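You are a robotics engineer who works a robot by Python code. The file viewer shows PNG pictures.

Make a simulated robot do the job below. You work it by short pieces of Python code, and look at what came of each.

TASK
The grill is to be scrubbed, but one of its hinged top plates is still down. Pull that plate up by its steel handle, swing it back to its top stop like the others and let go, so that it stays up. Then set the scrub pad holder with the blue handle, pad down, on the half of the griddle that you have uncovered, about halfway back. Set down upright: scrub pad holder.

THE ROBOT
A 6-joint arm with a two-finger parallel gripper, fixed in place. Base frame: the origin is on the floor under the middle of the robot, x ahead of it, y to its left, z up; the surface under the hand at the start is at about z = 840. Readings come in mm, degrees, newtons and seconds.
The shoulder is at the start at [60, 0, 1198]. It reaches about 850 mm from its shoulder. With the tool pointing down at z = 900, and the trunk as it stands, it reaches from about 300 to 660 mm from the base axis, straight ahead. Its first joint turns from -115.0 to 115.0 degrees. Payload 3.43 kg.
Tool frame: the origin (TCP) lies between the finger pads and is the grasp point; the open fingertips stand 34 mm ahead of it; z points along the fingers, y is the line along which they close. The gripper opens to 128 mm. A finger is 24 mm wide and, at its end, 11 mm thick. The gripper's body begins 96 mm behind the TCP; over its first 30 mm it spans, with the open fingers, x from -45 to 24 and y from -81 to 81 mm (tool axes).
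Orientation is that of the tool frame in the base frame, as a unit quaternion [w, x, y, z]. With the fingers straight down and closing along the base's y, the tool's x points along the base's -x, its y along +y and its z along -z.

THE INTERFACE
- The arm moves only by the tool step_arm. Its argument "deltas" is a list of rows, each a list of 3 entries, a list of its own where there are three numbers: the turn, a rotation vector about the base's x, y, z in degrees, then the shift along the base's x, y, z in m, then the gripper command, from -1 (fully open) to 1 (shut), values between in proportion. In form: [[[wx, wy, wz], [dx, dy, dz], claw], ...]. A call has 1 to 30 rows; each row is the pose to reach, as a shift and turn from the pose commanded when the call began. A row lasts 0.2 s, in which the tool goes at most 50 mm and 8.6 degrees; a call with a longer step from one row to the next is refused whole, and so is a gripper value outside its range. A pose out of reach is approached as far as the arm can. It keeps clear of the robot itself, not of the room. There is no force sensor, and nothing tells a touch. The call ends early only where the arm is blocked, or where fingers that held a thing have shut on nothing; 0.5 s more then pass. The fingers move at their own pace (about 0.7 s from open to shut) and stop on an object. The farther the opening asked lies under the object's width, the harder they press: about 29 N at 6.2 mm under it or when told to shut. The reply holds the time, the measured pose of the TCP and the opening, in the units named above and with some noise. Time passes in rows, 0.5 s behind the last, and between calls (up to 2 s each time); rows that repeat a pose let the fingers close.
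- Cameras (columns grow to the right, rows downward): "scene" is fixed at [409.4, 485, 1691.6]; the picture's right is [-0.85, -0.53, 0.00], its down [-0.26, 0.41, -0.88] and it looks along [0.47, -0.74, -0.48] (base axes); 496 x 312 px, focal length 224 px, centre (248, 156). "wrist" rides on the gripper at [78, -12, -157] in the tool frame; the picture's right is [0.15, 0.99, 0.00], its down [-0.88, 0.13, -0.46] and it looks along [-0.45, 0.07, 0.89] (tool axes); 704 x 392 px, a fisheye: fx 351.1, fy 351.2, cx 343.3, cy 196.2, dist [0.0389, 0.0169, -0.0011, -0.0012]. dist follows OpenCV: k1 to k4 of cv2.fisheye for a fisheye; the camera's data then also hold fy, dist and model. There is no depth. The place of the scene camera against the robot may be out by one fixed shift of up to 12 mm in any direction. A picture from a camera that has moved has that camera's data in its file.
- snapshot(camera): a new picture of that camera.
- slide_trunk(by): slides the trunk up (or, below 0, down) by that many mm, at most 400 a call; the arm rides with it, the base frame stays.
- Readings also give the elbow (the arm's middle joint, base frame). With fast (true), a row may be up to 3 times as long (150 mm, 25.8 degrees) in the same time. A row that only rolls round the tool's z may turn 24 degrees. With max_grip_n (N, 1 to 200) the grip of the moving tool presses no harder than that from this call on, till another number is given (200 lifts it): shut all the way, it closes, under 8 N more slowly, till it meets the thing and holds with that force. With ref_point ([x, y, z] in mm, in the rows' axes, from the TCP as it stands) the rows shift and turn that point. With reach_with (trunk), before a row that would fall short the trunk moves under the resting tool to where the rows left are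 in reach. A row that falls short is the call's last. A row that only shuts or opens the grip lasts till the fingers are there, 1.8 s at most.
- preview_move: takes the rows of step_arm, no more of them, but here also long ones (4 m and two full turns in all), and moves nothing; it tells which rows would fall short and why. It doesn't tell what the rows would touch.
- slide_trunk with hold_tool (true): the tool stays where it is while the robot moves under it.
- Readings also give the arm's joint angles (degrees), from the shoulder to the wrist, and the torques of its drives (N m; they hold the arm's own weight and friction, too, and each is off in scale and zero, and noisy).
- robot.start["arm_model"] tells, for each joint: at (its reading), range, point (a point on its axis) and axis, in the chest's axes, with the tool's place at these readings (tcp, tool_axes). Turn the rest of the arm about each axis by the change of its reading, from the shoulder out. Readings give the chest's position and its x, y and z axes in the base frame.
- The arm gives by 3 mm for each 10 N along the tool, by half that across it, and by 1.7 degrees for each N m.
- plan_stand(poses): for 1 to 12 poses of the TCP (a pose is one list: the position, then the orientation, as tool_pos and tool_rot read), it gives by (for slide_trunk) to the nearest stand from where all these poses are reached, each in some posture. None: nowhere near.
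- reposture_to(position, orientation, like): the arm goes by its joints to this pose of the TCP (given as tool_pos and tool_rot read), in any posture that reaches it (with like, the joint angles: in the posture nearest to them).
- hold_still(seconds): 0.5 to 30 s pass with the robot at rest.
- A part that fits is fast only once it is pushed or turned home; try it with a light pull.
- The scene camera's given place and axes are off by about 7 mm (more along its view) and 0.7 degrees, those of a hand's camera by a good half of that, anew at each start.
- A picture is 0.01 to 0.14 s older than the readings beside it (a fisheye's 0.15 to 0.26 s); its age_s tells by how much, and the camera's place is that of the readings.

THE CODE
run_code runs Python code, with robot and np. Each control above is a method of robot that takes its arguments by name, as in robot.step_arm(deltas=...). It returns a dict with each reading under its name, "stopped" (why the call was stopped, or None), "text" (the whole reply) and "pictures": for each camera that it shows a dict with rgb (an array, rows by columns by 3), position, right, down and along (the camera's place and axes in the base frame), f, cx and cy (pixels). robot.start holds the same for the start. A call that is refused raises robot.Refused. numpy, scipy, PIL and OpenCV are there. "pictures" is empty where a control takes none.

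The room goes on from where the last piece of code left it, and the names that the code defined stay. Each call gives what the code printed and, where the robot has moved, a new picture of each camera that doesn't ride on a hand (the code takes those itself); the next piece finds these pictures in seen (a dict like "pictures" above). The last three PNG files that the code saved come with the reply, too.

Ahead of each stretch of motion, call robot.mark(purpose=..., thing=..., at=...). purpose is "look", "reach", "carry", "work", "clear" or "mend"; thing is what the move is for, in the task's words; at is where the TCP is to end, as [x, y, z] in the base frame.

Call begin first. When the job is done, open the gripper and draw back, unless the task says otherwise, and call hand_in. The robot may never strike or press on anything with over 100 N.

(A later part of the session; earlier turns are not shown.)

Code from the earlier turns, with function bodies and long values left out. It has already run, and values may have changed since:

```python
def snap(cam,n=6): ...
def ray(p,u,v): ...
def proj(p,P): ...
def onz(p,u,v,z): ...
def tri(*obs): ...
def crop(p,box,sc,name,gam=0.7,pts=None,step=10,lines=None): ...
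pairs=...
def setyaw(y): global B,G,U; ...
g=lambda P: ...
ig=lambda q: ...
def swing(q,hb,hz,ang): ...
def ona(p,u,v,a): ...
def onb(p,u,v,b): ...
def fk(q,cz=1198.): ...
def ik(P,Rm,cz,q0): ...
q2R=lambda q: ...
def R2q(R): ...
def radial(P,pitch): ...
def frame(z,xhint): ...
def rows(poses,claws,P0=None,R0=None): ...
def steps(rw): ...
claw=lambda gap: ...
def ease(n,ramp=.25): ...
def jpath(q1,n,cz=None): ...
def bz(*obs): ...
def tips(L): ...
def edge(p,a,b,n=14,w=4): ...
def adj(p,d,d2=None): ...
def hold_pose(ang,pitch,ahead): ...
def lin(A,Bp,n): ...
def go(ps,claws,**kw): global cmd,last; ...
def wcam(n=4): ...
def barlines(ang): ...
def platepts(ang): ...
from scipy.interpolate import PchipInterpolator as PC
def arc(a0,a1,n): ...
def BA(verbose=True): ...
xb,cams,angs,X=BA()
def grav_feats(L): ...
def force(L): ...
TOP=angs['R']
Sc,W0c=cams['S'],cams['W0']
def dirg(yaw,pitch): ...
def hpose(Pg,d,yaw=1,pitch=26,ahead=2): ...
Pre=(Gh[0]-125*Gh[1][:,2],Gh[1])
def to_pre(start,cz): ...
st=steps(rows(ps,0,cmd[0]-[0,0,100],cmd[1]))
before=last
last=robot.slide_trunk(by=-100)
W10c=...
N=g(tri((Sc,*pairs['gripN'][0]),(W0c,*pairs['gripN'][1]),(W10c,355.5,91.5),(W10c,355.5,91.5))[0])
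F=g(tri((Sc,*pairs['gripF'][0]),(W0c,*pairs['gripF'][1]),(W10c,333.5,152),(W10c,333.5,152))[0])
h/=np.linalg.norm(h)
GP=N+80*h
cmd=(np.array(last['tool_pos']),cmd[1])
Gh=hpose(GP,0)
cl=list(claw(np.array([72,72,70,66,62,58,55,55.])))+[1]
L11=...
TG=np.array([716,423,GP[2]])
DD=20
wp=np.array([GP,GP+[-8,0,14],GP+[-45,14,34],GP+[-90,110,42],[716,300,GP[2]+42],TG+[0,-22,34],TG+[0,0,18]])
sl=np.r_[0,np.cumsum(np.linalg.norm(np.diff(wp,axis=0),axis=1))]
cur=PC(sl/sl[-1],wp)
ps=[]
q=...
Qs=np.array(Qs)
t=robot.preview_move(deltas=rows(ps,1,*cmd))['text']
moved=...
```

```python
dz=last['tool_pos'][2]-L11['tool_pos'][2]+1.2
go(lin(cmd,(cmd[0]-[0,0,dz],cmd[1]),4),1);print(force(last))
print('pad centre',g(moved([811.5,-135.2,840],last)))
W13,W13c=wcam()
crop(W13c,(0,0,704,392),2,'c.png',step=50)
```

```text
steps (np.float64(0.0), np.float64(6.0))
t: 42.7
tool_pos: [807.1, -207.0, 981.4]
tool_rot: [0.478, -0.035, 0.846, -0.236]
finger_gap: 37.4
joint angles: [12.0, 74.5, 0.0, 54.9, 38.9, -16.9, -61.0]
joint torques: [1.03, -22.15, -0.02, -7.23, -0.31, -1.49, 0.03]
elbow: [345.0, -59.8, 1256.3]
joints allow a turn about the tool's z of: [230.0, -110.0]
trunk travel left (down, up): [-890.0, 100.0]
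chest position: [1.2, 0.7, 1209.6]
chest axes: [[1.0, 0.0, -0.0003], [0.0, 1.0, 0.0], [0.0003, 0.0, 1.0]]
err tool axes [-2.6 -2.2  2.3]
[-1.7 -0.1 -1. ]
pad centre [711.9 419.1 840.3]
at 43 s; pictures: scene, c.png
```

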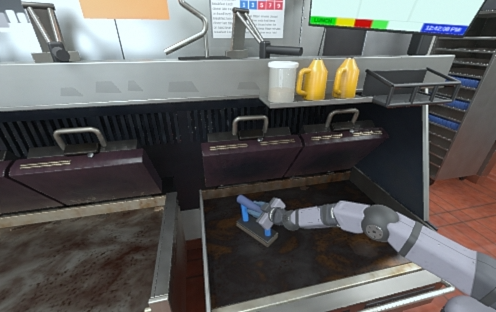

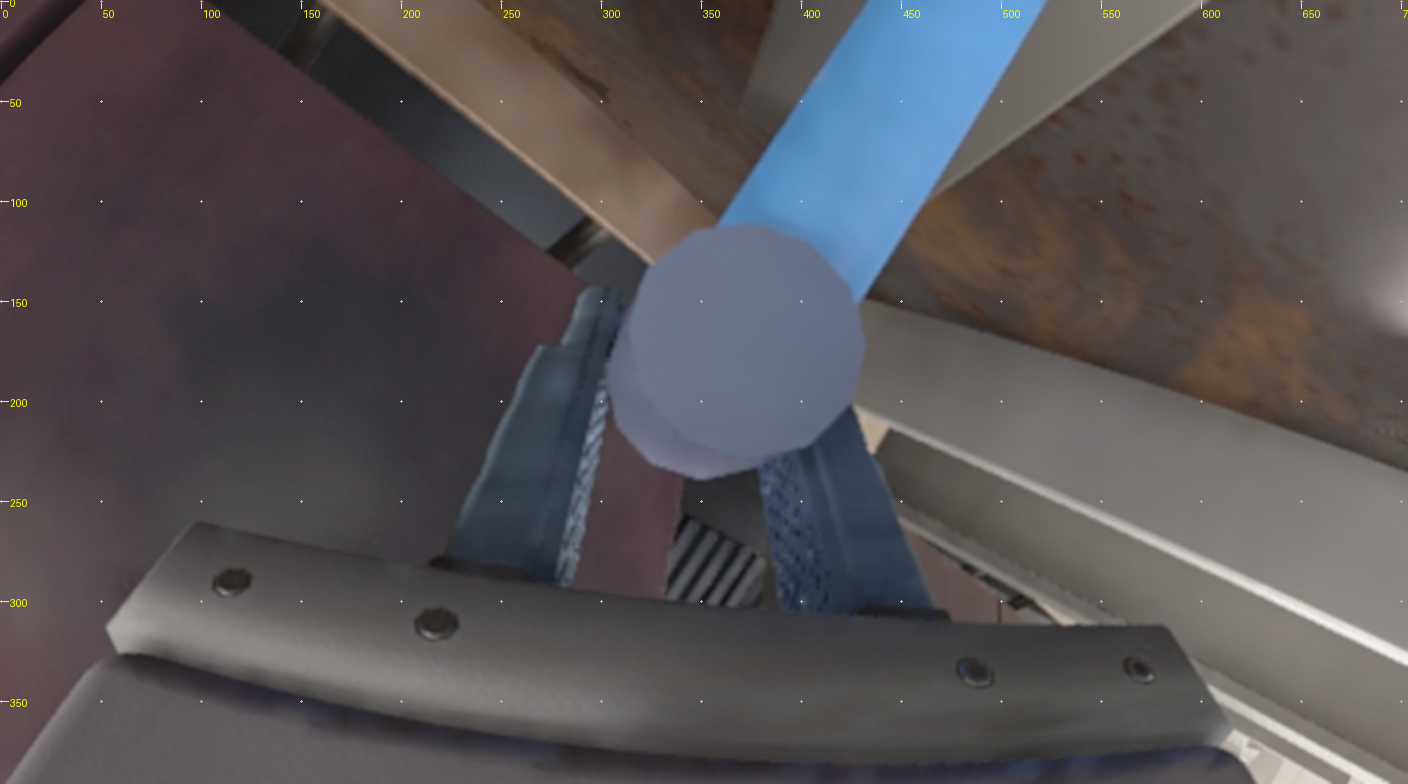

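```python
End=(cmd[0]-230*cmd[1][:,2]+[0,0,25],cmd[1])
ps=[cmd]+lin(cmd,End,9);cl=[claw(80)]+[claw(100)]+[-1]*8
t=robot.preview_move(deltas=rows(ps,cl,*cmd))['text'];print(t)
robot.mark(purpose='clear',thing='scrub pad holder',at=End[0].round().tolist())
go(ps,cl)
W14,W14c=wcam();S14=snap('scene',8)
crop(adj(S14,xb[:6]),(170,40,470,312),4,'b.png',step=50,pts=platepts(TOP)[3:6]+[ig([705,421,840])],lines=barlines(TOP))
crop(W14c,(0,0,704,392),2,'c.png',step=50)
```

```text
every row is in reach
steps (np.float64(0.0), np.float64(32.8))
t: 46.4
tool_pos: [616.7, -121.2, 1105.0]
tool_rot: [0.476, -0.036, 0.848, -0.233]
finger_gap: 128.1
joint angles: [5.1, 27.2, 0.0, 122.0, 29.4, -35.6, -44.7]
joint torques: [-0.19, -12.42, -0.24, -5.5, -0.16, -1.06, 0.02]
elbow: [226.8, -13.4, 1458.8]
joints allow a turn about the tool's z of: [210.0, -120.0]
trunk travel left (down, up): [-890.0, 100.0]
chest position: [-0.6, -0.3, 1209.0]
chest axes: [[1.0, 0.0, 0.0], [0.0, 1.0, 0.0], [0.0, 0.0, 1.0]]
err tool axes [-0.7  0.4  1.4]
at 46 s; pictures: scene, b.png, c.png
```

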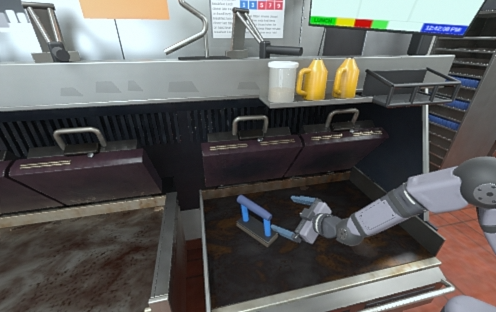

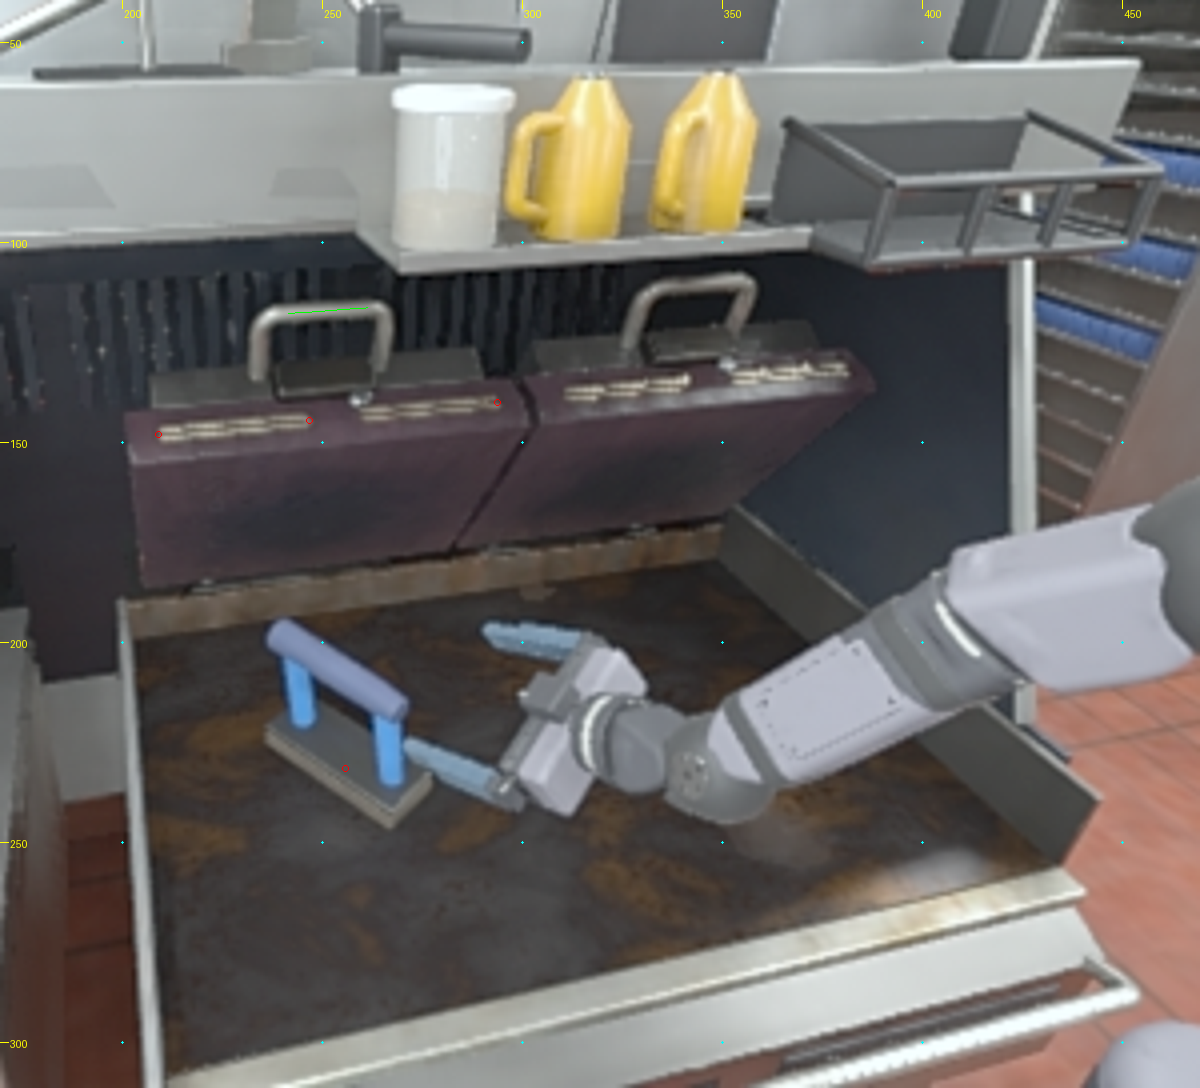

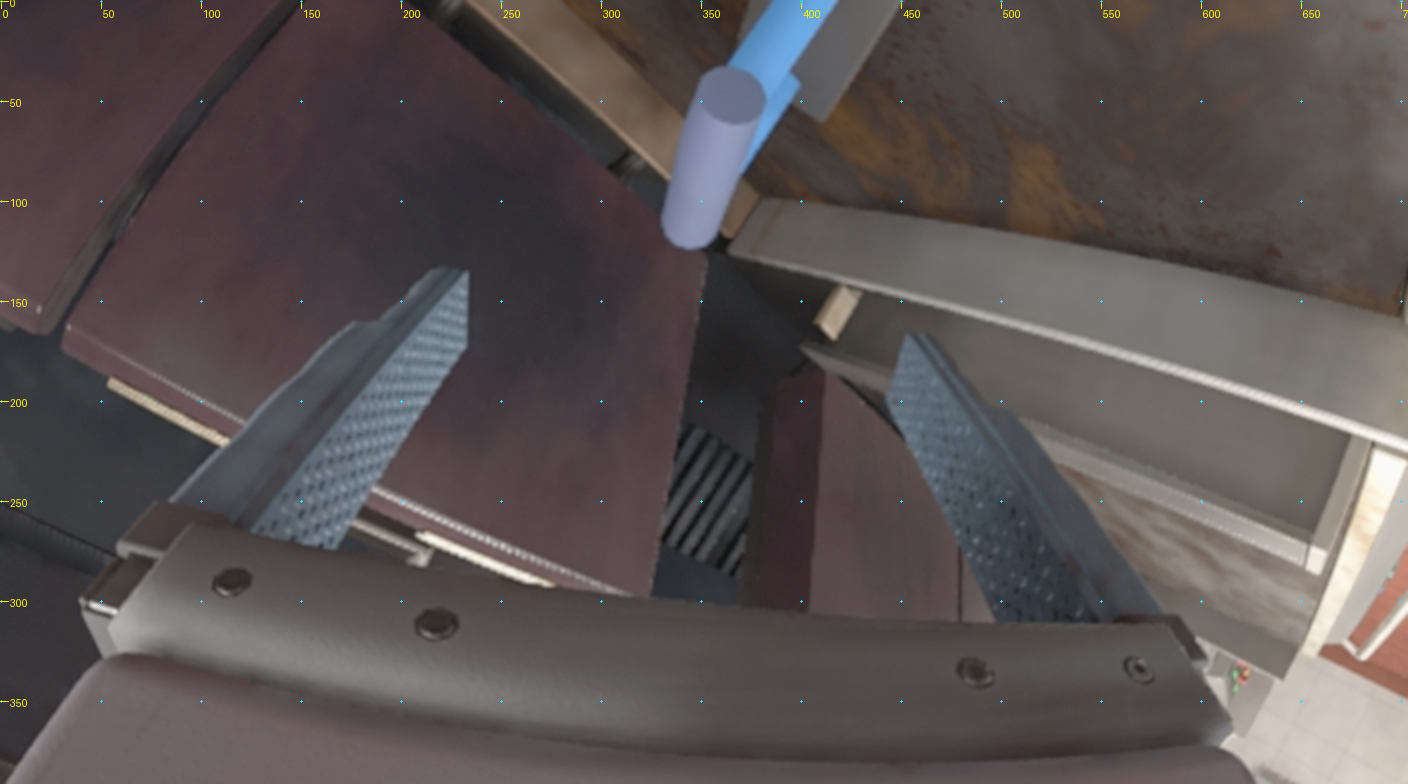

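Request:
hand_in()

```text
Handed in.
```

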